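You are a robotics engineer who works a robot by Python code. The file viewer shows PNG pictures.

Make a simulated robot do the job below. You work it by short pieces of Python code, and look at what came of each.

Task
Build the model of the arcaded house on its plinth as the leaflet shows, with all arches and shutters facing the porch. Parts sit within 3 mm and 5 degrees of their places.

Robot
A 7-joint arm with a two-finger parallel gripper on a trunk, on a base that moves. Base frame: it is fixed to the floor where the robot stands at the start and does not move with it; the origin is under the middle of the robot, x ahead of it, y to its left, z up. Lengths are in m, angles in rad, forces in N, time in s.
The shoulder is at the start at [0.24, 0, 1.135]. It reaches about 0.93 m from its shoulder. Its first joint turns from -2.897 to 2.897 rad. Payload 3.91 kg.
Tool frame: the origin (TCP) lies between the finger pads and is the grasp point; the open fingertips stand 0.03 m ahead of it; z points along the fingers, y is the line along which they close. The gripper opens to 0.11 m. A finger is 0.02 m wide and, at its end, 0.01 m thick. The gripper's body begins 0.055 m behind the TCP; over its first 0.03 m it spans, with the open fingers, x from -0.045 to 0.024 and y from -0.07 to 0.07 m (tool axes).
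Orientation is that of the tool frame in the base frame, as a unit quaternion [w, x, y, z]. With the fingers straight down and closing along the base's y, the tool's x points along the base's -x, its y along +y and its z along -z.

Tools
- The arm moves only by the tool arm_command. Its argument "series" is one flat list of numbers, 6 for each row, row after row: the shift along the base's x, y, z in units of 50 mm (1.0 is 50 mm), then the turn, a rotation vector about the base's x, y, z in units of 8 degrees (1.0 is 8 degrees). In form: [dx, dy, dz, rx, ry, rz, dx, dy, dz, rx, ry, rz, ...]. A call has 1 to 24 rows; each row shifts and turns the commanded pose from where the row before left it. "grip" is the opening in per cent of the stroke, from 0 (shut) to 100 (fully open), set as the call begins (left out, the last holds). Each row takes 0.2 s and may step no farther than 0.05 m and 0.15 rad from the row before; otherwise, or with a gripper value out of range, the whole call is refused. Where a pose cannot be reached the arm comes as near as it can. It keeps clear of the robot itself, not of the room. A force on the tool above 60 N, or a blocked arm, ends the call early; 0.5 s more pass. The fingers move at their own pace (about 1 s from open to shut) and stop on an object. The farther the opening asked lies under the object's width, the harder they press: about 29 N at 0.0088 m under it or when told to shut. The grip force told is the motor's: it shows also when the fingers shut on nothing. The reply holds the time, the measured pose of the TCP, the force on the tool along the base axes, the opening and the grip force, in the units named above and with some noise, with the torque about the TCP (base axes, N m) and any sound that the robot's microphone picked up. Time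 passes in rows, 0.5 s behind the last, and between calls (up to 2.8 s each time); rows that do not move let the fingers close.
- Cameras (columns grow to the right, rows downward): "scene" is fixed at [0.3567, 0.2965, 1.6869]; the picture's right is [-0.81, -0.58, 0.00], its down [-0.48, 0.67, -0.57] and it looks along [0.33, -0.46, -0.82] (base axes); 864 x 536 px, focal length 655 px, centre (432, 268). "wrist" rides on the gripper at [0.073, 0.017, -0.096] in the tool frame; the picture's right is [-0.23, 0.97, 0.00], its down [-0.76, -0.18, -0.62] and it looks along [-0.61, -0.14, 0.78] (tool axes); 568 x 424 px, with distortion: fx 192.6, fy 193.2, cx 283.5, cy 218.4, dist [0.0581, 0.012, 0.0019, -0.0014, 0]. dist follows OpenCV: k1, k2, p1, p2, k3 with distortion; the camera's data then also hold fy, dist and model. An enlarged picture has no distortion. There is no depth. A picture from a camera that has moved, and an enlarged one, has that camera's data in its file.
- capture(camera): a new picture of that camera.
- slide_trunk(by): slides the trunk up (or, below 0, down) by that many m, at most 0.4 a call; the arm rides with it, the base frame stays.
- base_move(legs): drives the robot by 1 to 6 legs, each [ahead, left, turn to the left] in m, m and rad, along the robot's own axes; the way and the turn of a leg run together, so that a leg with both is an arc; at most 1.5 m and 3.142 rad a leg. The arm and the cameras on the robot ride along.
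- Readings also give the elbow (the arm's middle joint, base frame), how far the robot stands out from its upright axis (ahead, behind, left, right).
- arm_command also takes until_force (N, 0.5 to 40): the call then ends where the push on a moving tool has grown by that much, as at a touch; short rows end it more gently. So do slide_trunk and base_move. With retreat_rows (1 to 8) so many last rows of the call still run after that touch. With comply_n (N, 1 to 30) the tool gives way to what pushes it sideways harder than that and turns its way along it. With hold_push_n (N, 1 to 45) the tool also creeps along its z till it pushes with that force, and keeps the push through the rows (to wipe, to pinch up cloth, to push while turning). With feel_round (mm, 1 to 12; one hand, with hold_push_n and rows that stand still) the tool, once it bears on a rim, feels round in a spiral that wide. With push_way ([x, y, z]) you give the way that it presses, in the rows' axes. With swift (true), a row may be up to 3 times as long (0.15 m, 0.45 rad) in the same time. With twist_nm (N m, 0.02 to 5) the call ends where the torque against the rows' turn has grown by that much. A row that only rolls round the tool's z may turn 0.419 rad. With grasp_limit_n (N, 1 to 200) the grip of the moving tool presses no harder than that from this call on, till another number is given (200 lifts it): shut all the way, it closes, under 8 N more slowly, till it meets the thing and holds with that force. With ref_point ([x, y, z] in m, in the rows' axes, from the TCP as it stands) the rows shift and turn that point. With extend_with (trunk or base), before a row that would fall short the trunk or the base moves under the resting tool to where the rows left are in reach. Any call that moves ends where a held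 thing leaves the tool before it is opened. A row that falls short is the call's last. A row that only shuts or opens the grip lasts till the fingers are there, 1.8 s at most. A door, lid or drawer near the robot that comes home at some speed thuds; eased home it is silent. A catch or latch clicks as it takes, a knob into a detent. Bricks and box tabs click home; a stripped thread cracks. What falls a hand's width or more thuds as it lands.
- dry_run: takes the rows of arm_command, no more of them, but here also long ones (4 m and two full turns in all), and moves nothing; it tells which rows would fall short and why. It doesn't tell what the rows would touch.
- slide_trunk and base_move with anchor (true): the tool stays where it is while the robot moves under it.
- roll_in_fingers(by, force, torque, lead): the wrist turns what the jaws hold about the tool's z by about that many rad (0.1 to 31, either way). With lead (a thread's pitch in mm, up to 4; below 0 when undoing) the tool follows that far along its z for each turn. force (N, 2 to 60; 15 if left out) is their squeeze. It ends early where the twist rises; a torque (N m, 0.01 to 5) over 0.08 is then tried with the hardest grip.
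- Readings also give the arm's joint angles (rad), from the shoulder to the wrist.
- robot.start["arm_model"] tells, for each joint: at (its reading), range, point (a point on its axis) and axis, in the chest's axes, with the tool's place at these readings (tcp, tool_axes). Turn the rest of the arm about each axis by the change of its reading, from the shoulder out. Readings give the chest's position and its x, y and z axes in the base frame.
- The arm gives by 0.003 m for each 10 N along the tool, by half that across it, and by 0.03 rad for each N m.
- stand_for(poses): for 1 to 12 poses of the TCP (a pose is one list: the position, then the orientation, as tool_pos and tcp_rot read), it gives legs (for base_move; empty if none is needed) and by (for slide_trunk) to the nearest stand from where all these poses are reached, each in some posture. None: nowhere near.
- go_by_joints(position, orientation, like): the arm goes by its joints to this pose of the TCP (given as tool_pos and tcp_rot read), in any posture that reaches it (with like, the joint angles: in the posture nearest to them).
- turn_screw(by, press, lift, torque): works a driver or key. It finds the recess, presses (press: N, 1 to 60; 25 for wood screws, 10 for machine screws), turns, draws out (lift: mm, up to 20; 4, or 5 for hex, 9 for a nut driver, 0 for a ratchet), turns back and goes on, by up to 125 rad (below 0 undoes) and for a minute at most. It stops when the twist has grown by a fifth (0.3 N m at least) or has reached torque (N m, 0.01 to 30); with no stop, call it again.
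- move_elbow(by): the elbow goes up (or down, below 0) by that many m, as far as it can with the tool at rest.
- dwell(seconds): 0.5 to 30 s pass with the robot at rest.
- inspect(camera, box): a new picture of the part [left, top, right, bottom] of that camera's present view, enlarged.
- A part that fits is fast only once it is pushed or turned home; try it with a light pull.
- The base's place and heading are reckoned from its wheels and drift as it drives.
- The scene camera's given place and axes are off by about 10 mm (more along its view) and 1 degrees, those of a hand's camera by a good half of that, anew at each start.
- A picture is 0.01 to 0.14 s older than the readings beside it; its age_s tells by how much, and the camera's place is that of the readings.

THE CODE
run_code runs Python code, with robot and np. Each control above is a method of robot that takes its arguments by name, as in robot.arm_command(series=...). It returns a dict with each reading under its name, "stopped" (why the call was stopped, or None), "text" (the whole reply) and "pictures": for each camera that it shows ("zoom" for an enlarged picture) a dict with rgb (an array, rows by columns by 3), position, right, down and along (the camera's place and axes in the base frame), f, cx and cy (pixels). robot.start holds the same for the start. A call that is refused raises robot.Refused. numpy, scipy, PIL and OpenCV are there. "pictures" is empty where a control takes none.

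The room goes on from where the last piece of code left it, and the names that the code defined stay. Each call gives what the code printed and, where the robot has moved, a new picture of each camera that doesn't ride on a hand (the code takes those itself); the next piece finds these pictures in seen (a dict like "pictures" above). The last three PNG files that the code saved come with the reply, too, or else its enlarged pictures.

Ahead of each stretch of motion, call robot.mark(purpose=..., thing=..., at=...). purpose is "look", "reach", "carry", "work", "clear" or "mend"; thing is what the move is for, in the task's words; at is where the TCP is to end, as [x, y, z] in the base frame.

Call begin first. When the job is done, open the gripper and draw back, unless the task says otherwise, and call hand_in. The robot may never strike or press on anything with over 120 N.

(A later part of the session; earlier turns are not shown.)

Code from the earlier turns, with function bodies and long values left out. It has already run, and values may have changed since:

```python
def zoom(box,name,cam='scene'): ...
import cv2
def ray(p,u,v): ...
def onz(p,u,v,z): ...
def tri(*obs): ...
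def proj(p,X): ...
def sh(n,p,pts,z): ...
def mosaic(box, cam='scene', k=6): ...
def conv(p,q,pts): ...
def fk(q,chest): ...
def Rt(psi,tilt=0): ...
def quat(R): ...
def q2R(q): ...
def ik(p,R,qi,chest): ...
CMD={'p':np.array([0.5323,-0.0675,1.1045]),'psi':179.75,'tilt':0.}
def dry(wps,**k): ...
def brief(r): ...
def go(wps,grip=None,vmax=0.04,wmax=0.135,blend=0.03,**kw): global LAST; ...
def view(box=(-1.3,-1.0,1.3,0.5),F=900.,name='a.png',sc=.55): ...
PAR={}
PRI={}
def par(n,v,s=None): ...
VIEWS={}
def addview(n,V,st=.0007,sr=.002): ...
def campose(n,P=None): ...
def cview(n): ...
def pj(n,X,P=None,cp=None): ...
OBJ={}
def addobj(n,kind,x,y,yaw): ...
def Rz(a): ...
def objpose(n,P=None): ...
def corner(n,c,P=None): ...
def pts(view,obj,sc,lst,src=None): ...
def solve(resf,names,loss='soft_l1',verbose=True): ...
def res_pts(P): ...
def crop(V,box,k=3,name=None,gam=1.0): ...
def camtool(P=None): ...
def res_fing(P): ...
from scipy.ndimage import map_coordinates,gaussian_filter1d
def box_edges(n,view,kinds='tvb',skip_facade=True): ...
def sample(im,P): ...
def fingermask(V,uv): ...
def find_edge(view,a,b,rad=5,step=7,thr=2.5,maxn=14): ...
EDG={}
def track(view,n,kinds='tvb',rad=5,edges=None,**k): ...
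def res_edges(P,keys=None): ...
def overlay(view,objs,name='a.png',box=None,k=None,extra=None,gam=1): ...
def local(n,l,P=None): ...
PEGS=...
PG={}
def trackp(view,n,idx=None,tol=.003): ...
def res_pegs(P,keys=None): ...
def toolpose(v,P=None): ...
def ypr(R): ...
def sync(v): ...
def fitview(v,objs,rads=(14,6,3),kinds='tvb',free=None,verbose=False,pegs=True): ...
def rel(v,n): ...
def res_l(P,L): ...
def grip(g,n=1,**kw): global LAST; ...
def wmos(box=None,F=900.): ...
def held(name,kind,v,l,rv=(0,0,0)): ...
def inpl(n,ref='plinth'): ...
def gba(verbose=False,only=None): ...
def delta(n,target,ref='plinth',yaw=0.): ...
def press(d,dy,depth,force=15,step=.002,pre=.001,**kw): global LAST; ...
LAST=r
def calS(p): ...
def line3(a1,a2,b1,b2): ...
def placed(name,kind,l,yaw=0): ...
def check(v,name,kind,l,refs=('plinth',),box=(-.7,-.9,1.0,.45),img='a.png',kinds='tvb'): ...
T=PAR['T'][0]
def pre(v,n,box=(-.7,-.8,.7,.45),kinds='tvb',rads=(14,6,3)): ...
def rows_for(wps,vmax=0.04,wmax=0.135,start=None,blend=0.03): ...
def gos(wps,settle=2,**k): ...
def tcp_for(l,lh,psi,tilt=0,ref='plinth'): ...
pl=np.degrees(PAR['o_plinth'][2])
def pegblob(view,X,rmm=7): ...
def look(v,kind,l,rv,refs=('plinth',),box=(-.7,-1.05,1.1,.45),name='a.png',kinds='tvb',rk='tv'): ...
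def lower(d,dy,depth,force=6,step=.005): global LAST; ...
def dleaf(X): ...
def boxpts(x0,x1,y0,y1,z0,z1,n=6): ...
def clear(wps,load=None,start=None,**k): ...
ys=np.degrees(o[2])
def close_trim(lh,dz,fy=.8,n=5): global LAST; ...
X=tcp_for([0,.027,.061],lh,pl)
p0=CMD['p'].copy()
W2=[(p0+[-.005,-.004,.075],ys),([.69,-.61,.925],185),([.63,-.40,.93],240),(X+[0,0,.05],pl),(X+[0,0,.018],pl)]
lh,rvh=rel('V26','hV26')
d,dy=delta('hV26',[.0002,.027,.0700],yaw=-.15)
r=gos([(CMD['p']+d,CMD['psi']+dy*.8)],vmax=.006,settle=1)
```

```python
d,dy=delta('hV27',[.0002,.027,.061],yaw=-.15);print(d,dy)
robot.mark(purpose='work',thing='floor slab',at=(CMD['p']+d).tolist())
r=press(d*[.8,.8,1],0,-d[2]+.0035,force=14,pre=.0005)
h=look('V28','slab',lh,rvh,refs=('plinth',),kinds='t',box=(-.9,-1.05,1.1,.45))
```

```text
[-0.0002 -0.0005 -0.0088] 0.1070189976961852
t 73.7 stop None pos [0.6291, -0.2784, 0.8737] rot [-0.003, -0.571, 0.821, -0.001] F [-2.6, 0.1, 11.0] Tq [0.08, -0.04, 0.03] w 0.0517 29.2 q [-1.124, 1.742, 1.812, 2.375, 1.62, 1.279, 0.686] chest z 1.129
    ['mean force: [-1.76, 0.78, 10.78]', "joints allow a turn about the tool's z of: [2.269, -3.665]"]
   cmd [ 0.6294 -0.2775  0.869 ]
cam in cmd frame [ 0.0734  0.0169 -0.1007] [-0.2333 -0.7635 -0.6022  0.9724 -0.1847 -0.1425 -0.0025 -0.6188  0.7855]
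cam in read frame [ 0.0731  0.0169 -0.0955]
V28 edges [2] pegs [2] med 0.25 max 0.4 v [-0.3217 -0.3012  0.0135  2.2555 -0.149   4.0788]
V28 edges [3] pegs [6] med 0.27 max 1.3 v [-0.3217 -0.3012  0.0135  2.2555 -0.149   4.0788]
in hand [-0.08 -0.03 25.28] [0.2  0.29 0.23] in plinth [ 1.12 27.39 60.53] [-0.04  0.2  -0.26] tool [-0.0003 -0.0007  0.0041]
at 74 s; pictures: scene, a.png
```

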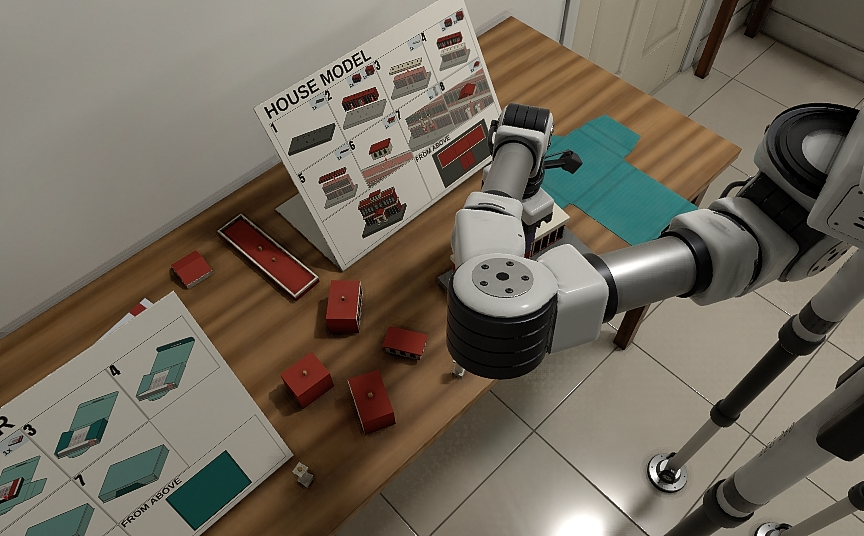

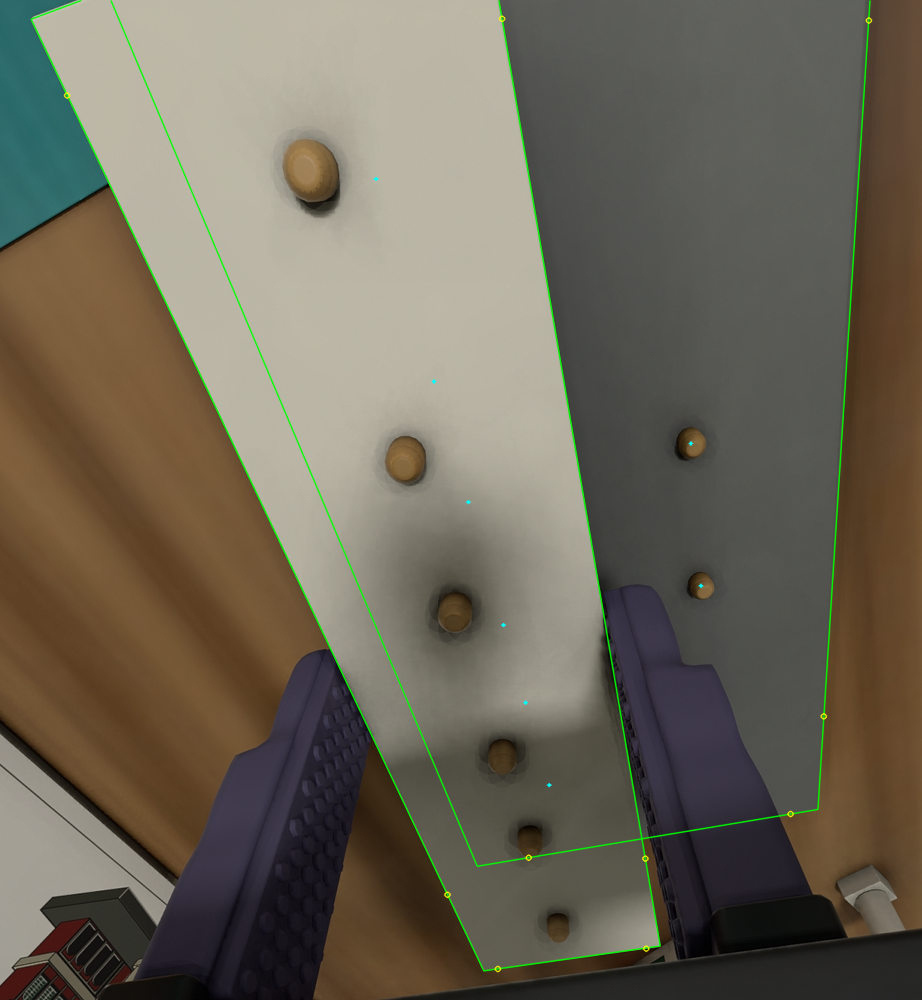

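```python
robot.mark(purpose='clear',thing='floor slab',at=(CMD['p']+[0,0,.04]).tolist())
r=grip(66)
o=PAR['o_A'];ya=np.degrees(o[2]);p0=CMD['p'].copy()
W=[(p0+[0,0,.055],CMD['psi']),([.72,-.13,.925],285),([o[0],o[1],.90],ya),([o[0],o[1],.868],ya)]
clear(W+[([o[0],o[1],.822],ya)])
robot.mark(purpose='reach',thing='upper shuttered wing',at=[o[0],o[1],T+.035])
r=gos(W,settle=2,blend=.03,vmax=.035)
lh,rvh=pre('V29','A')
print(toolpose('V29')[0]-CMD['p'])
z=zoom([420,185,620,340],'b.png')
```

```text
t 74.9 stop None pos [0.6288, -0.2786, 0.8713] rot [-0.004, -0.57, 0.821, -0.001] F [-0.1, 0.1, 0.1] Tq [-0.02, 0.01, -0.03] w 0.0725 0.2 q [-1.124, 1.74, 1.813, 2.377, 1.62, 1.279, 0.684] chest z 1.1299
    ['mean force: [-0.47, 0.08, 0.53]', "joints allow a turn about the tool's z of: [2.269, -3.665]"]
rows 12 min clear hand,wrist,forearm,load [0.048 0.09  0.133 1.   ] at [12 12 12  0] reach 0.332 0.549
t 77.8 stop None pos [0.7877, -0.0457, 0.8676] rot [0.004, 0.879, -0.477, 0.0] F [0.1, 0.8, -1.0] Tq [-0.01, 0.01, 0.01] w 0.0725 0.0 q [-1.229, 1.695, 1.833, 1.648, 1.452, 1.302, 0.606] chest z 1.1299
    ['mean force: [0.27, -0.25, -0.22]', "joints allow a turn about the tool's z of: [2.269, -3.665]"]
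   cmd [ 0.7901 -0.0444  0.868 ] 303.29 0.0
cam in cmd frame [ 0.0714  0.0201 -0.096 ] [-0.2308 -0.7641 -0.6023  0.973  -0.1854 -0.1374 -0.0067 -0.6178  0.7863]
cam in read frame [ 0.0721  0.0177 -0.096 ]
V29 edges [5] pegs [1] med 0.11 max 0.4 v [ 0.4671  0.6268  0.327   0.239  -0.0637 -0.6596]
in hand [ 1.42 -3.05 80.18] [0.44 0.22 0.26]
[-0.003   0.0001 -0.0005]
at 78 s; pictures: scene, a.png, b.png
```

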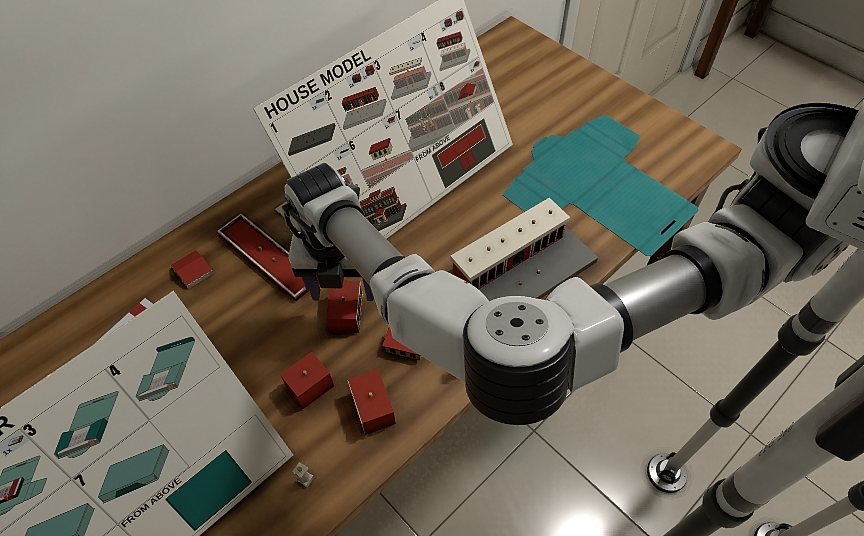

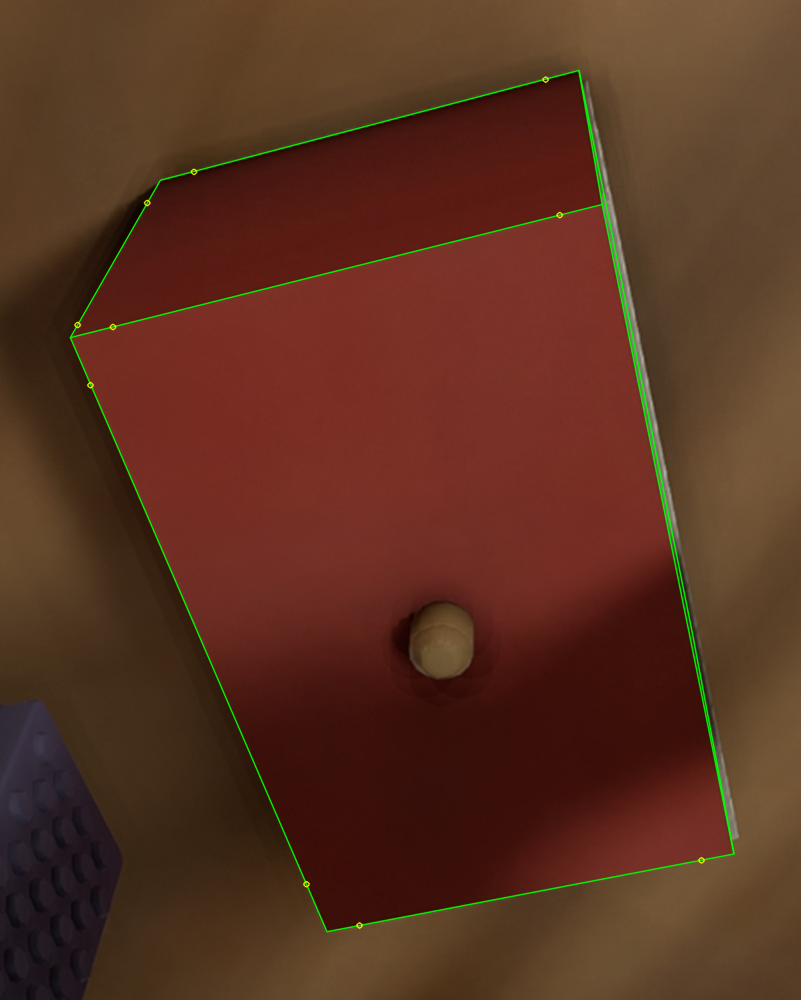

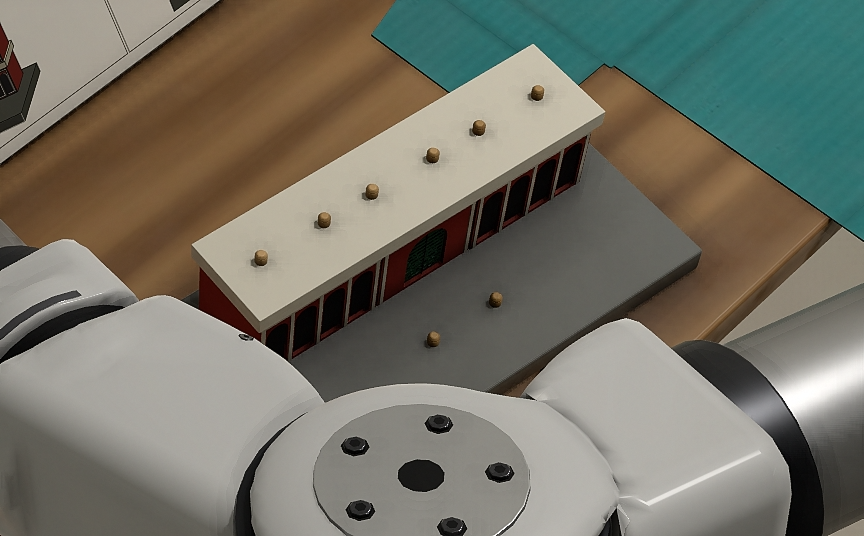

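```python
addview('S2',mosaic([425,185,610,340]))
addobj('pl2','plinth',*PAR['o_plinth'][:2],pl);fitview_s=lambda v,n,**k:[ (track(v,n,k.get('kinds','t'),rad=rd),trackp(v,n),solve(lambda P:np.r_[res_edges(P,[(v,n)]),res_pegs(P,[(v,n)])],['o_'+n],loss='cauchy',verbose=False)) for rd in(8,4,3)]
fitview_s('S2','pl2');print('plinth moved',inpl('pl2'),len(EDG['S2','pl2']),len(PG['S2','pl2']))
placed('SL','slab',[0,.027,.061]);PRI['o_SL']=(PRI['o_SL'][0],np.array([.003,.003,.0003,.03,.002,.002]));fitview_s('S2','SL');print('slab',inpl('SL'),inpl('SL','pl2'))
sync('V29')
r=go([([o[0],o[1],T+.035],ya)],vmax=.02)
lh,rvh=pre('V30','A',box=(-.6,-.7,.6,.45))
assert abs(lh[1])<.005 and abs(lh[0])<.004
r=close_trim(lh,0,fy=.5);assert .04<r['gripper_width']<.05
lh=np.array([lh[0],0,lh[2]])
X=tcp_for([-.064,0,.010],lh,pl,ref='SL')
robot.mark(purpose='carry',thing='upper shuttered wing',at=X.tolist())
p0=CMD['p'].copy()
r=gos([(p0+[0,0,.075],ya),([.72,-.12,.945],275),(X+[0,0,.05],pl),(X+[0,0,.016],pl)],blend=.03,settle=3,vmax=.035)
h=look('V31','uwing',lh,[0,0,.2],refs=('SL',));print(inpl(h,'SL'))
```

```text
plinth moved (array([ 0.1378, -0.4472,  0.    ]), array([ 0.    ,  0.    , -0.0739])) 3 2
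slab (array([ 1.2312, 26.9652, 60.9212]), array([-0.0283,  0.0258, -0.4005])) (array([ 1.058 , 27.4139, 60.9212]), array([-0.0283,  0.0258, -0.3265]))
sync [-2.9801  0.1198 -0.4795] -0.27 lean [-0.44  0.22 -0.  ]
t 79.0 stop None pos [0.7933, -0.0451, 0.8231] rot [0.001, 0.881, -0.473, 0.002] F [-0.1, -0.8, 0.2] Tq [-0.01, -0.01, -0.03] w 0.0725 0.1 q [-1.199, 1.634, 1.892, 1.607, 1.513, 1.244, 0.593] chest z 1.1299
    ["joints allow a turn about the tool's z of: [2.269, -3.84]"]
   cmd [ 0.7901 -0.0444  0.8223] 303.29 0.0
cam in cmd frame [ 0.0762  0.0149 -0.0979] [-0.2226 -0.7666 -0.6022  0.9749 -0.1749 -0.1378  0.0004 -0.6177  0.7864]
cam in read frame [ 0.0742  0.0176 -0.0968]
V30 edges [5] pegs [1] med 0.14 max 0.5 v [-0.9138  1.3309 -0.1519  1.035   0.427  -0.5344]
in hand [-1.81  1.93 35.97] [ 0.05  0.26 -0.22]
t 81.0 stop None pos [0.7918, -0.0462, 0.8213] rot [0.002, 0.881, -0.472, 0.002] F [0.0, 0.0, -0.4] Tq [0.0, 0.0, 0.0] w 0.0454 29.2 q [-1.201, 1.632, 1.894, 1.611, 1.515, 1.243, 0.59] chest z 1.1299
    ['mean force: [-0.05, 0.09, 0.18]', "joints allow a turn about the tool's z of: [2.269, -3.84]"]
t 84.1 stop None pos [0.6514, -0.221, 0.914] rot [-0.003, -0.578, 0.816, 0.002] F [-0.4, -0.1, 0.2] Tq [0.01, 0.04, 0.01] w 0.0454 29.1 q [-1.274, 1.801, 1.709, 2.309, 1.48, 1.319, 0.899] chest z 1.1298
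    ['mean force: [0.21, -0.14, -0.85]', "joints allow a turn about the tool's z of: [2.094, -3.84]"]
   cmd [ 0.6501 -0.2197  0.9102] 250.21 0.0
cam in cmd frame [ 0.0741  0.0155 -0.0994] [-0.2205 -0.7648 -0.6054  0.9754 -0.1773 -0.1312 -0.007  -0.6195  0.785 ]
cam in read frame [ 0.0734  0.0184 -0.0953]
V31 edges [2] pegs [2] med 0.09 max 0.3 v [ 0.0205  0.4714  1.0958  0.265   0.272  -0.0176]
V31 edges [5] pegs [1] med 0.06 max 0.3 v [ 0.0205  0.4714  1.0958  0.265   0.272  -0.0176]
in hand [-1.98 -0.01 34.92] [0.02 0.23 0.05] in plinth [-62.52  27.52  91.79] [-0.44  0.14  0.43] tool [ 0.0002 -0.0005  0.0038]
(array([-63.7629,   0.0934,  30.8359]), array([-0.4109,  0.1097,  0.8269]))
at 84 s; pictures: scene, a.png
```

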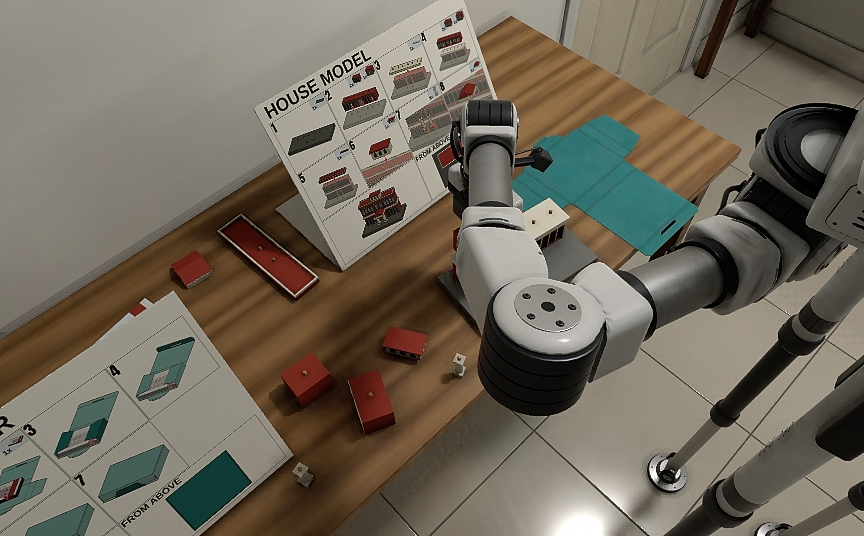

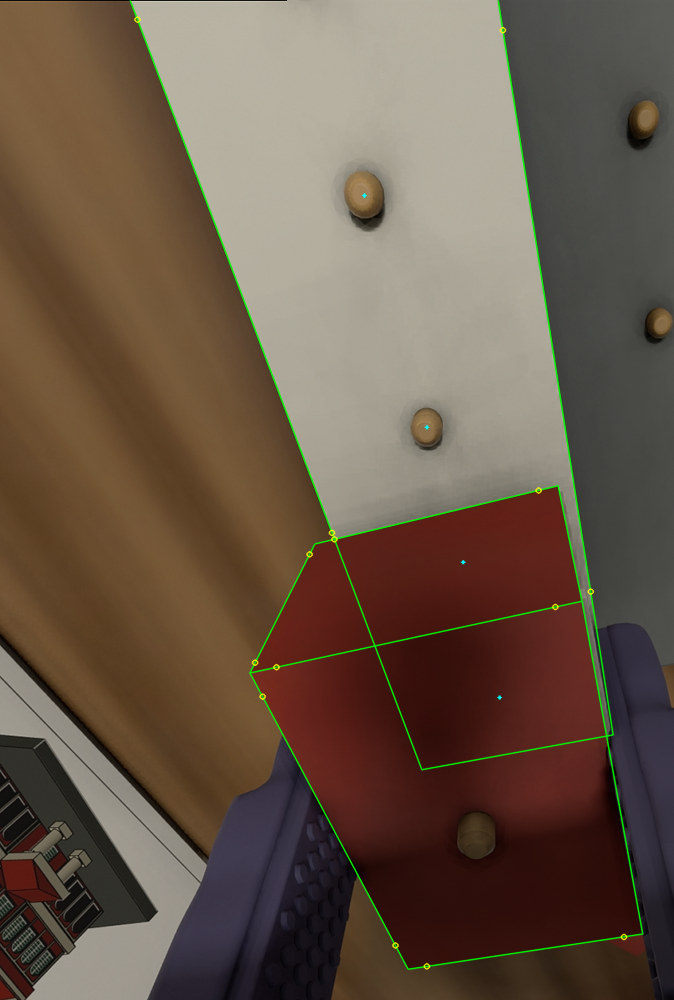

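```python
lh,rvh=rel('V31','hV31')
d,dy=delta('hV31',[-.0642,0,.019],ref='SL',yaw=.2)
r=gos([(CMD['p']+d,CMD['psi']+dy*.8)],vmax=.006,settle=1)
h=look('V32','uwing',lh,rvh,refs=('SL',));print(inpl(h,'SL'))
```

```text
t 85.3 stop None pos [0.65, -0.2205, 0.8992] rot [-0.004, -0.575, 0.818, 0.002] F [0.2, 0.4, -0.2] Tq [-0.02, 0.03, 0.01] w 0.0454 28.7 q [-1.265, 1.785, 1.745, 2.307, 1.518, 1.304, 0.901] chest z 1.1299
    ["joints allow a turn about the tool's z of: [2.094, -3.84]"]
   cmd [ 0.6501 -0.2192  0.8984] 249.71 0.0
cam in cmd frame [ 0.0735  0.0151 -0.0967] [-0.221  -0.7646 -0.6054  0.9753 -0.1778 -0.1315 -0.007  -0.6195  0.7849]
cam in read frame [ 0.0725  0.0168 -0.0955]
V32 edges [2] pegs [2] med 0.14 max 0.2 v [-0.6954  0.3094  1.5297  0.467   0.4993  0.7302]
V32 edges [5] pegs [1] med 0.05 max 0.3 v [-0.6954  0.3094  1.5297  0.467   0.4993  0.7302]
in hand [-1.98 -0.02 34.92] [0.03 0.22 0.06] in plinth [-63.17  27.2   77.73] [-0.45  0.14 -0.06] tool [ 0.0001 -0.0002  0.0016]
(array([-64.405 ,  -0.2273,  16.7798]), array([-0.4234,  0.1137,  0.3432]))
at 85 s; pictures: scene, a.png
```

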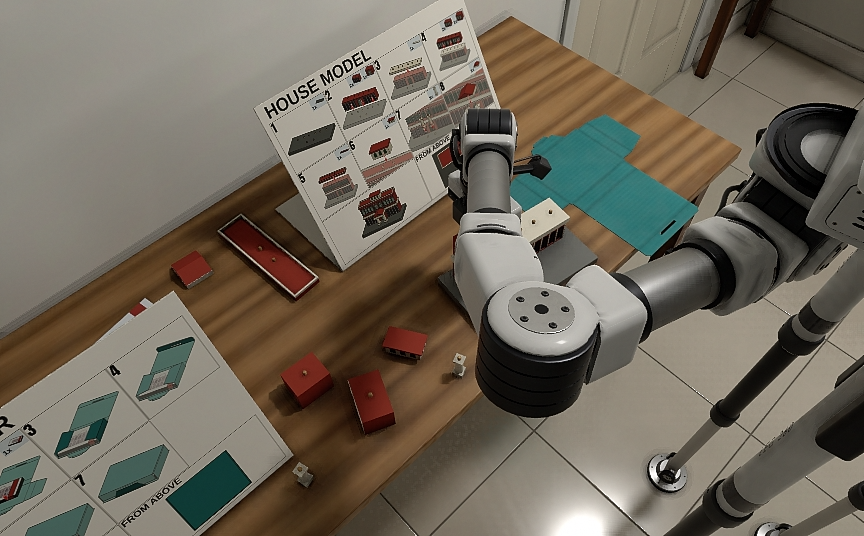

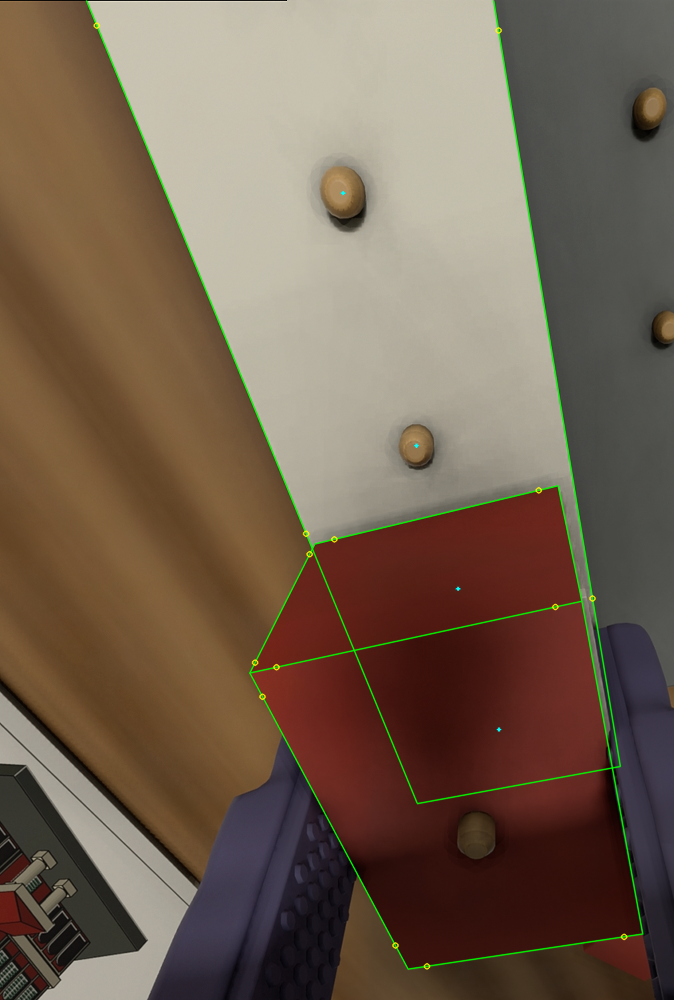

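```python
d,dy=delta('hV32',[-.0642,0,.010],ref='SL',yaw=.2)
robot.mark(purpose='work',thing='upper shuttered wing',at=(CMD['p']+d).tolist())
r=press(d*[.6,.6,1],0,-d[2]+.0035,force=14,pre=.0005)
h=look('V33','uwing',lh,rvh,refs=('SL',));print(inpl(h,'SL'))
```

```text
t 87.2 stop None pos [0.6524, -0.2197, 0.8928] rot [-0.003, -0.574, 0.819, 0.0] F [-2.0, 2.5, 10.7] Tq [-0.12, -0.05, -0.02] w 0.0454 28.2 q [-1.264, 1.775, 1.763, 2.302, 1.538, 1.292, 0.901] chest z 1.1282
    ['mean force: [-1.12, 1.4, 9.48]', "joints allow a turn about the tool's z of: [2.094, -3.84]"]
   cmd [ 0.6502 -0.2194  0.8881]
cam in cmd frame [ 0.0727  0.0145 -0.1014] [-0.2203 -0.7655 -0.6046  0.9754 -0.1738 -0.1353 -0.0016 -0.6196  0.7849]
cam in read frame [ 0.0735  0.0174 -0.0963]
V33 edges [3] pegs [2] med 0.34 max 1.0 v [-1.7241 -0.0656  0.833  -1.9486  1.9735  0.7863]
V33 edges [5] pegs [1] med 0.08 max 0.2 v [-1.7241 -0.0656  0.833  -1.9486  1.9735  0.7863]
in hand [-1.99 -0.02 34.93] [0.02 0.23 0.06] in plinth [-62.65  27.64  71.21] [-0.18 -0.08 -0.  ] tool [ 0.0001 -0.0005  0.0053]
(array([-63.8902,   0.2219,  10.264 ]), array([-0.151 , -0.1056,  0.3957]))
at 87 s; pictures: scene, a.png
```

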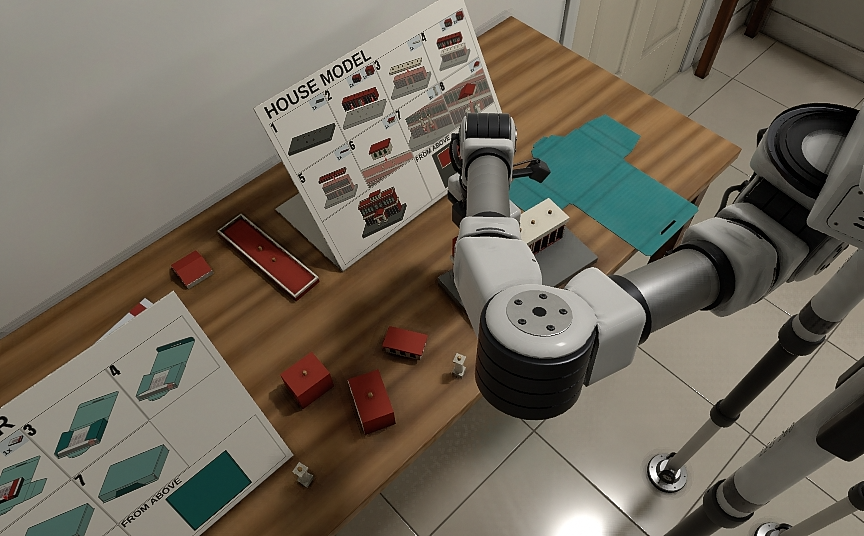

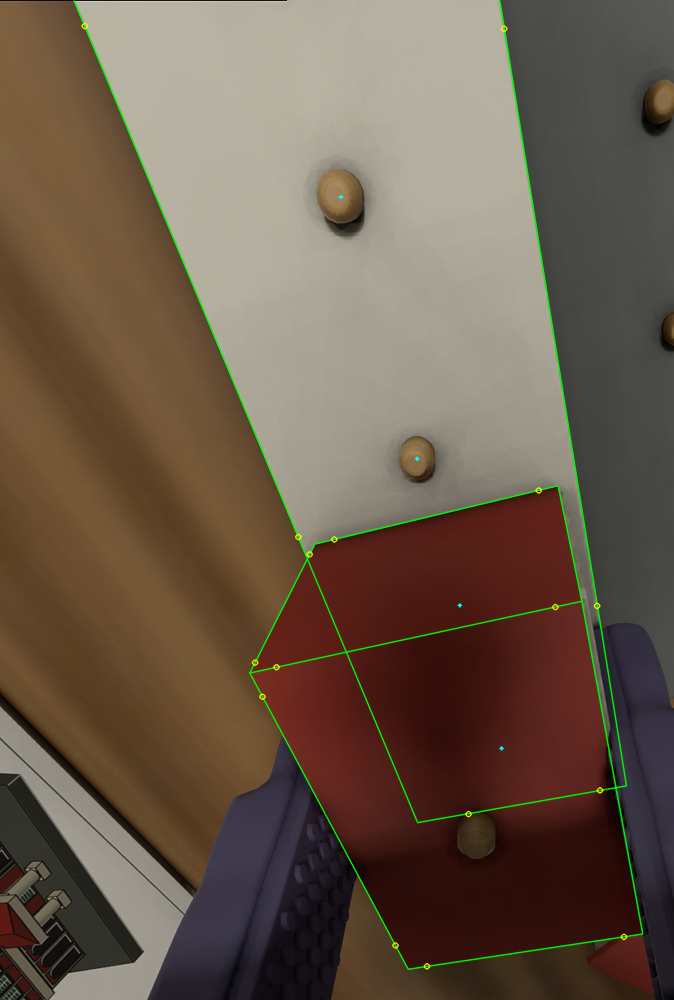

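```python
robot.mark(purpose='clear',thing='upper shuttered wing',at=(CMD['p']+[0,0,.06]).tolist())
r=grip(66)
placed('U_l','uwing',[-.0629,.0275,.071])
o=PAR['o_D'];yd=np.degrees(o[2])+180;p0=CMD['p'].copy()
W=[(p0+[0,0,.07],CMD['psi']),([.655,-.10,.955],285),([o[0],o[1],.905],yd),([o[0],o[1],.868],yd)]
X=local('SL',[.064,0,.045]);W2=[([o[0],o[1],.90],yd),([.645,-.12,.975],365),([.625,-.28,.975],415),(X+[0,0,.05],pl+180),(X+[0,0,.016],pl+180)]
clear(W+[([o[0],o[1],.822],yd)]+W2);dry(W+[([o[0],o[1],.822],yd)]+W2)
robot.mark(purpose='reach',thing='second upper shuttered wing',at=[o[0],o[1],T+.035])
r=gos(W,settle=2,blend=.03,vmax=.035)
lh,rvh=pre('V34','D')
print(toolpose('V34')[0]-CMD['p'])
```

```text
t 88.6 stop None pos [0.6508, -0.2201, 0.8928] rot [-0.003, -0.574, 0.819, 0.0] F [0.0, -0.4, 0.6] Tq [0.02, -0.03, -0.01] w 0.0728 0.1 q [-1.265, 1.775, 1.765, 2.306, 1.539, 1.29, 0.899] chest z 1.1297
    ['mean force: [0.06, 0.09, 0.84]', "joints allow a turn about the tool's z of: [2.094, -3.84]"]
rows 30 min clear hand,wrist,forearm,load [0.078 0.116 0.146 1.   ] at [13 13 13  0] reach 0.315 0.49
every row is in reach
t 91.9 stop None pos [0.658, 0.0578, 0.8677] rot [0.001, 0.954, -0.299, 0.002] F [-0.2, 0.4, -0.8] Tq [0.01, 0.02, -0.02] w 0.0728 0.0 q [-1.628, 1.758, 1.861, 1.859, 1.463, 1.239, 0.419] chest z 1.1298
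    ['mean force: [0.0, -0.06, -0.14]', "joints allow a turn about the tool's z of: [2.443, -3.316]"]
   cmd [0.6567 0.0586 0.868 ] 325.18 0.0
cam in cmd frame [ 0.0746  0.0156 -0.0975] [-0.2257 -0.7651 -0.6031  0.9742 -0.1776 -0.1392 -0.0006 -0.619   0.7855]
cam in read frame [ 0.0735  0.0158 -0.0975]
V34 edges [5] pegs [1] med 0.04 max 0.5 v [-1.8031 -0.1932  0.1883 -0.1255  0.486   0.3665]
in hand [-0.52  0.03 81.67] [  0.32  -0.18 179.91]
[0.0003 0.     0.001 ]
at 92 s; pictures: scene, a.png
```

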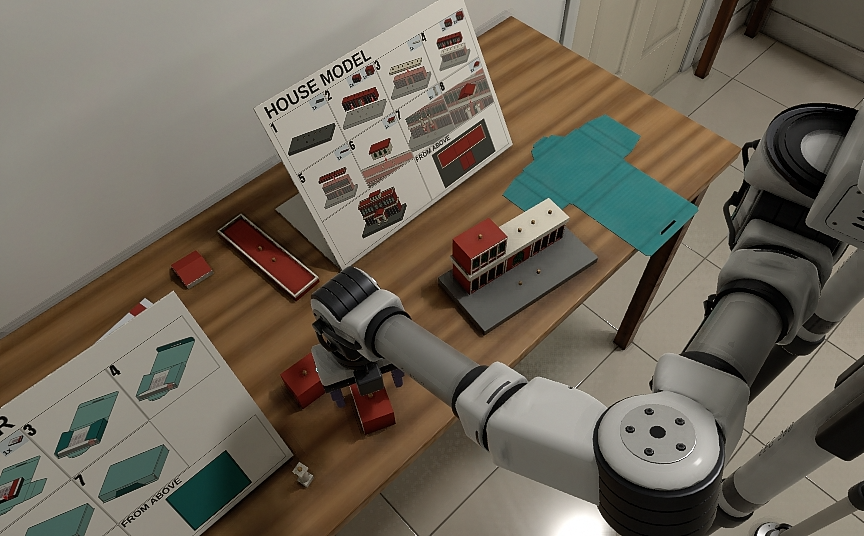

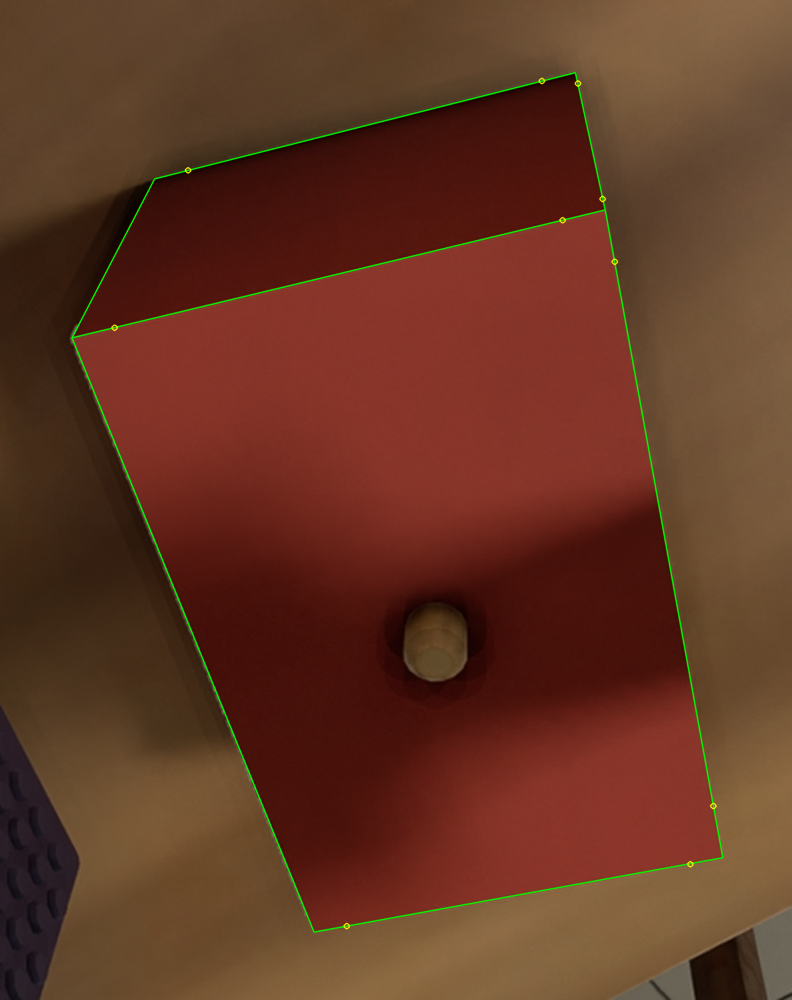

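```python
r=go([([o[0],o[1],T+.034],yd)],vmax=.02)
lh,rvh=pre('V35','D',box=(-.6,-.7,.6,.45))
assert abs(lh[1])<.005 and abs(lh[0])<.004
r=close_trim(lh,0,fy=.5);assert .04<r['gripper_width']<.05
lh=np.array([lh[0],0,lh[2]])
X=tcp_for([.064,0,.010],lh,pl+180,ref='SL')
robot.mark(purpose='carry',thing='second upper shuttered wing',at=X.tolist())
p0=CMD['p'].copy()
W2=[(p0+[0,0,.085],yd),([.645,-.12,.978],365),([.625,-.29,.978],418),(X+[0,0,.05],pl+180),(X+[0,0,.018],pl+180)]
r=gos(W2,blend=.03,settle=3,vmax=.035)
h=look('V36','uwing',lh,[0,0,180],refs=('SL',));print(inpl(h,'SL'))
```

```text
t 93.2 stop None pos [0.6572, 0.056, 0.8227] rot [0.001, 0.954, -0.299, 0.002] F [0.9, 0.1, 0.2] Tq [0.02, 0.01, 0.03] w 0.0728 0.0 q [-1.602, 1.695, 1.937, 1.833, 1.536, 1.182, 0.403] chest z 1.1298
    ["joints allow a turn about the tool's z of: [2.443, -3.316]"]
   cmd [0.6567 0.0586 0.8213] 325.18 0.0
cam in cmd frame [ 0.0746  0.0174 -0.0977] [-0.2247 -0.7656 -0.6028  0.9745 -0.1775 -0.1377 -0.0016 -0.6184  0.7859]
cam in read frame [ 0.0731  0.0157 -0.096 ]
V35 edges [5] pegs [1] med 0.2 max 0.6 v [-0.6971  0.2401  0.1719  0.4491 -0.095  -0.3273]
in hand [-1.13 -0.76 35.09] [  0.38  -0.21 179.89]
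t 95.2 stop None pos [0.659, 0.0578, 0.822] rot [0.001, 0.954, -0.299, 0.002] F [-0.5, 0.0, 1.6] Tq [0.04, -0.03, 0.02] w 0.0454 28.7 q [-1.6, 1.695, 1.936, 1.827, 1.536, 1.183, 0.405] chest z 1.1298
    ['mean force: [0.17, 0.05, 0.06]', "joints allow a turn about the tool's z of: [2.443, -3.316]"]
t 99.7 stop None pos [0.6086, -0.3375, 0.9123] rot [0.001, 0.819, 0.574, 0.003] F [0.6, -0.4, -1.2] Tq [-0.01, 0.0, -0.03] w 0.0454 29.0 q [-0.967, 1.827, 1.728, 2.431, 1.522, 1.276, -2.663] chest z 1.1329
    ['mean force: [0.01, -0.15, -0.97]', "joints allow a turn about the tool's z of: [5.585, -0.349]"]
   cmd [ 0.6069 -0.337   0.9113] 430.21 0.0
cam in cmd frame [ 0.0723  0.0196 -0.0953] [-0.2293 -0.7635 -0.6038  0.9733 -0.1816 -0.1398 -0.0029 -0.6198  0.7848]
cam in read frame [ 0.0726  0.0181 -0.0939]
V36 edges [2] pegs [2] med 0.34 max 0.4 v [-1.0234 -1.7127  1.3697  0.0068  0.5002  0.3064]
V36 edges [5] pegs [1] med 0.24 max 0.6 v [-1.0234 -1.7127  1.3697  0.0068  0.5002  0.3064]
in hand [-1.39  0.34 35.13] [  -1.16   -0.4  -179.58] in plinth [68.09 29.01 88.9 ] [ 0.43 -0.62  0.29] tool [ 0.001  -0.0032  0.    ]
(array([66.827 ,  2.4965, 28.0066]), array([ 0.4642, -0.6419,  0.691 ]))
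at 100 s; pictures: scene, a.png
```

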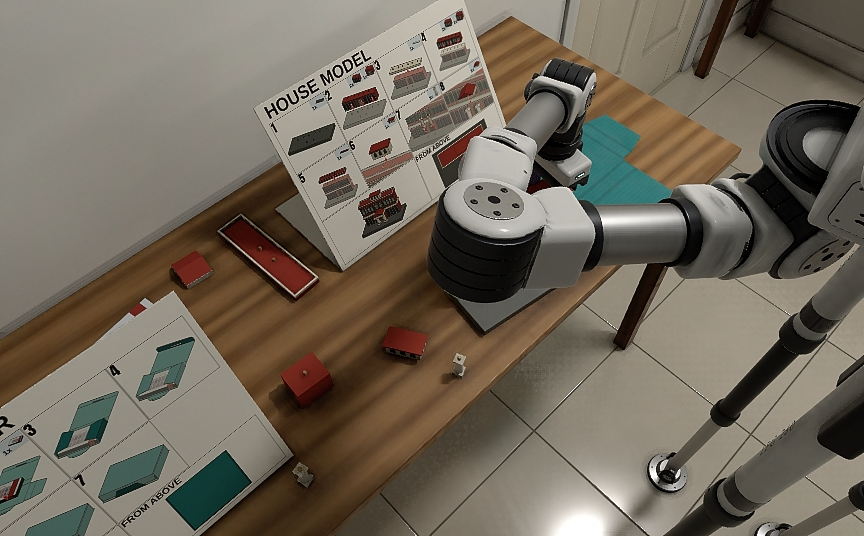

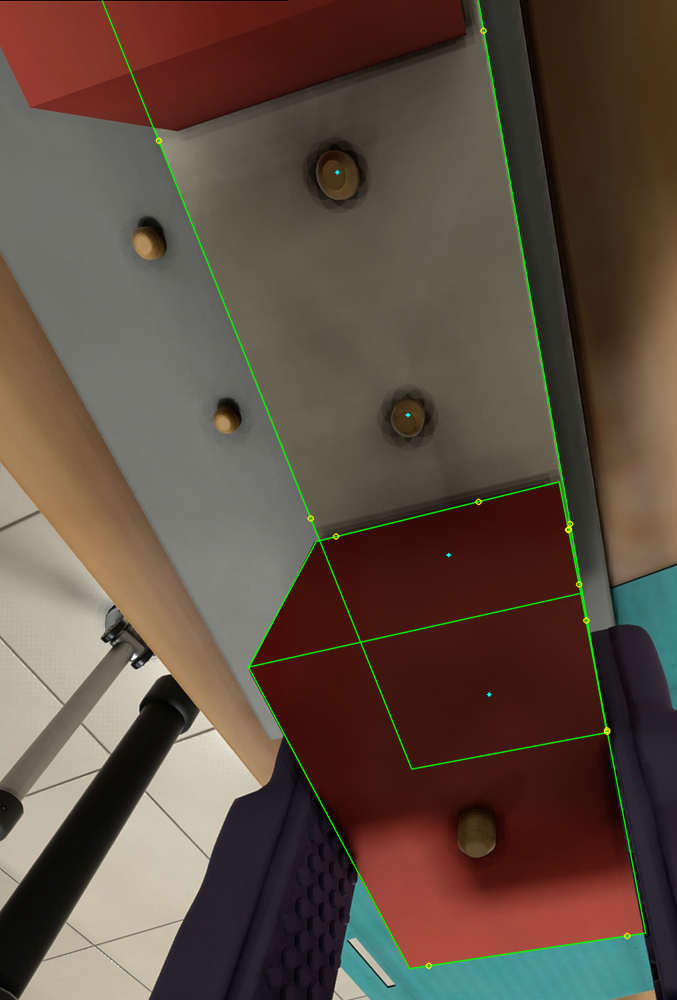

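```python
def fixheld(v,kind,l,rv):
    h='h'+v;held(h,kind,v,l,rv);return h
lhD=np.array([-.00113,.0001,.03509]);rvD=np.array([.38,-.21,179.95])
h=fixheld('V36','uwing',lhD,rvD);EDG.pop(('V36',h),None)
print(inpl(h,'SL'),PG['V36','SL'])
overlay('V36',['SL',h],'a.png',box=[380,100,1020,700],k=2,extra=local('SL',PEGS['slab']),gam=.6)
overlay('V36',['SL',h],'b.png',box=[520,560,1120,1220],k=1.7,extra=local(h,PEGS['uwing']),gam=.5);
```

```text
(array([66.5685,  2.2597, 28.0469]), array([ 0.076 , -0.1416,  0.2308])) [((-0.018, 0, 0.0129), array([421.1345, 214.2437])), ((0.018, 0, 0.0129), array([511.2949, 519.8832]))]
at 100 s; pictures: a.png, b.png
```

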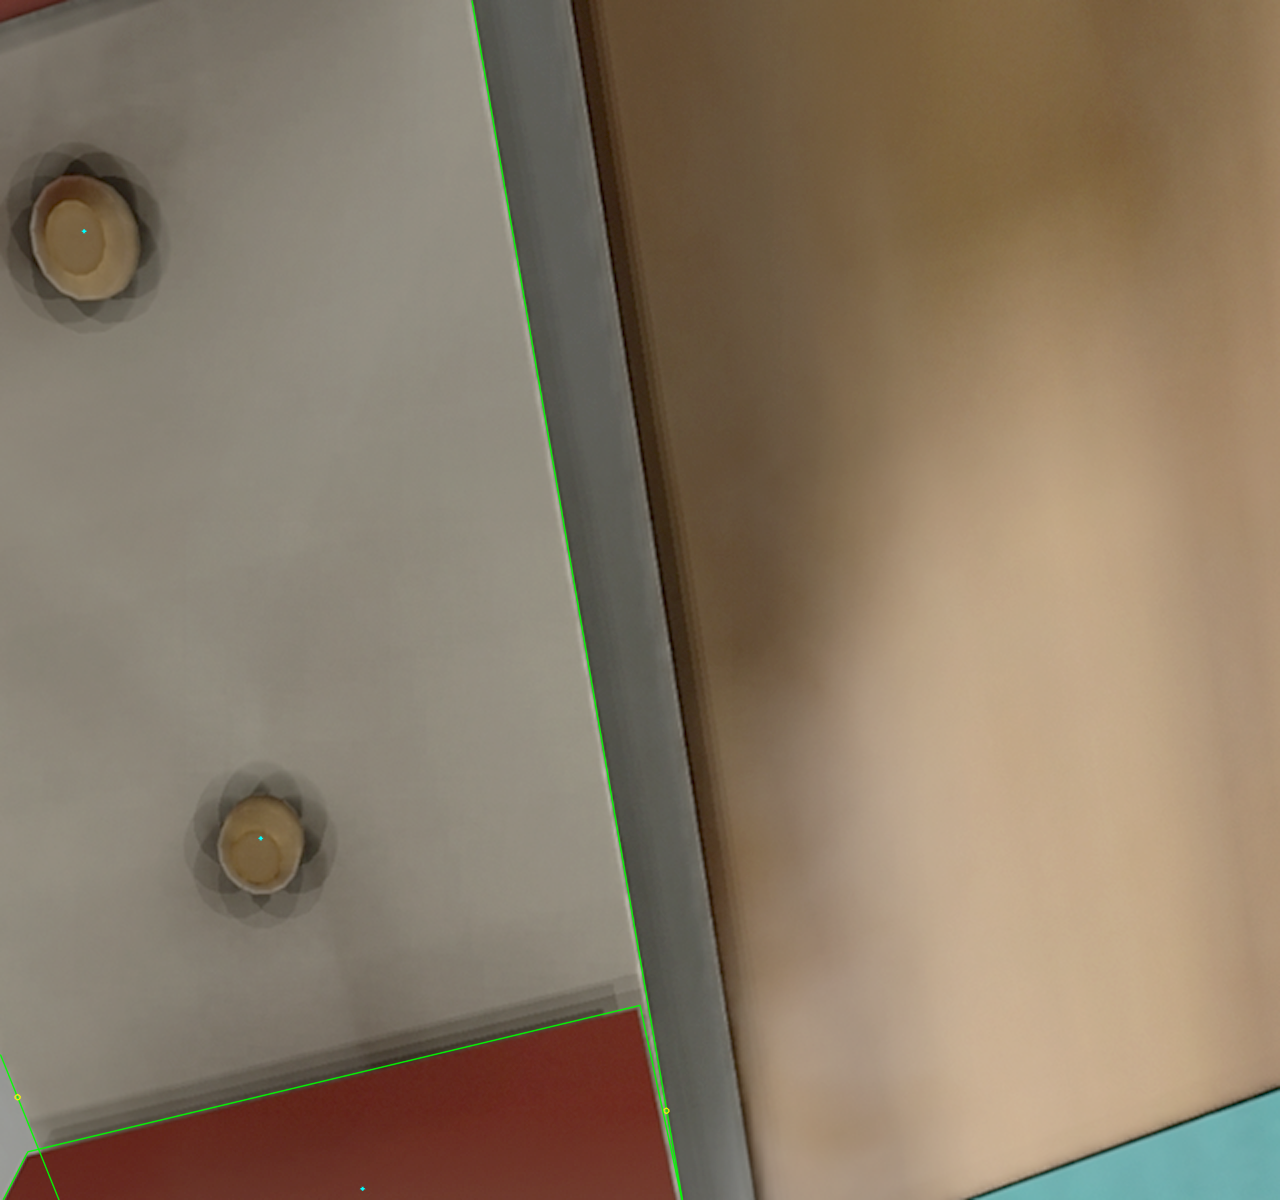

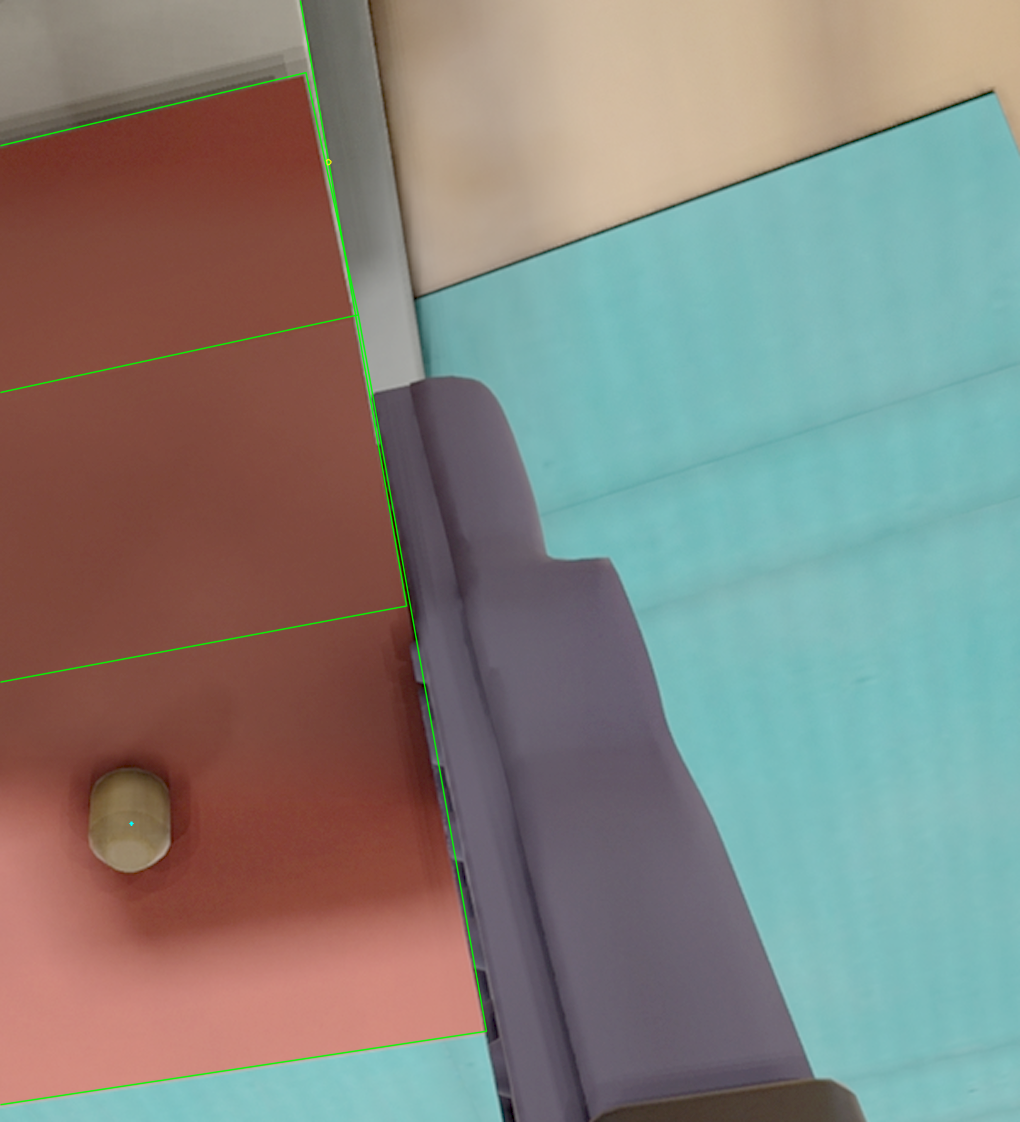

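```python
_pegblob0=pegblob
def pegblob(view,X,rmm=7):
    q=_pegblob0(view,X,rmm)
    if q is None: return None
    V=VIEWS[view];p,R=campose(view);dep=(X-p)@R[:,2];obl=np.linalg.norm(X-p)/dep;sc=V['f']/dep*.001*obl**.5
    an=np.linspace(0,2*np.pi,48,endpoint=False);rs=np.linspace(1.8,6.0,60)*sc;dirs=np.c_[np.cos(an),np.sin(an)]
    c=sample(V['rgb'],q+dirs[:,None,:]*rs[None,:,None]);bg=np.median(c[:,-1],0)
    f=(c[...,1]-.3*c[...,0]) if bg[1]/max(bg[0],1)<.5 else (c[...,0]-c[...,2])
    g=gaussian_filter1d(f,2.0,axis=1,order=1);k=g.argmin(1);rr=rs[k]
    med=np.median([np.roll(rr,i) for i in(-2,-1,0,1,2)],0);P=(q+dirs*med[:,None]).astype('f4')
    e=np.array(cv2.fitEllipse(P)[0])
    return e if np.linalg.norm(e-q)<.8*sc else q
fitview('V36',['SL'],rads=(4,3),kinds='t');print(PG['V36','SL'])
h=fixheld('V36','uwing',lhD,rvD);print(inpl(h,'SL'))
d,dy=delta(h,[.0637,0,.0205],ref='SL',yaw=.2)
r=gos([(CMD['p']+d,CMD['psi']+dy*.8)],vmax=.005,settle=1)
def look2(v,kind,l,rv,refs,ref,box=(-.7,-1.05,1.1,.45),rk='t'):
    addview(v,view(box,name=None),.002,.003);fitview(v,list(refs),rads=(12,5,3),kinds=rk)
    h=fixheld(v,kind,l,rv);b=inpl(h,ref);print('in',ref,b[0].round(2),b[1].round(2),'tool',toolpose(v)[0]-CMD['p'])
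    overlay(v,list(refs)+[h],'a.png',extra=np.vstack([local(n,PEGS[OBJ[n]['kind']]) for n in list(refs)+[h] if OBJ[n]['kind'] in PEGS]),gam=.7)
    return h
h=look2('V37','uwing',lhD,rvD,['SL'],'SL')
```

```text
V36 edges [2] pegs [2] med 0.13 max 0.6 v [-0.809  -1.2683  1.3772 -0.5969  0.9323  0.1316]
[((-0.018, 0, 0.0129), array([422.3909, 218.8027])), ((0.018, 0, 0.0129), array([510.1723, 521.9796]))]
(array([66.1687,  2.2686, 28.1107]), array([ 0.0646, -0.1826,  0.2208]))
t 100.8 stop None pos [0.6074, -0.3356, 0.9052] rot [0.001, 0.817, 0.576, 0.002] F [-1.1, -0.1, -1.7] Tq [0.03, -0.02, 0.04] w 0.0454 28.7 q [-0.972, 1.822, 1.749, 2.438, 1.545, 1.267, -2.674] chest z 1.1329
    ["joints allow a turn about the tool's z of: [5.585, -0.349]"]
   cmd [ 0.6056 -0.3339  0.9037] 430.19 0.0
cam in cmd frame [ 0.0718  0.0178 -0.0967] [-0.2222 -0.7647 -0.6049  0.975  -0.175  -0.1368 -0.0013 -0.6202  0.7844]
cam in read frame [ 0.0729  0.0162 -0.095 ]
V37 edges [2] pegs [2] med 0.14 max 0.5 v [-0.032  -1.3638  0.6765  0.1969  0.541   2.1471]
in SL [64.11 -0.53 21.18] [-0.03 -0.14  0.73] tool [ 0.0006 -0.0031  0.0008]
at 101 s; pictures: scene, a.png
```

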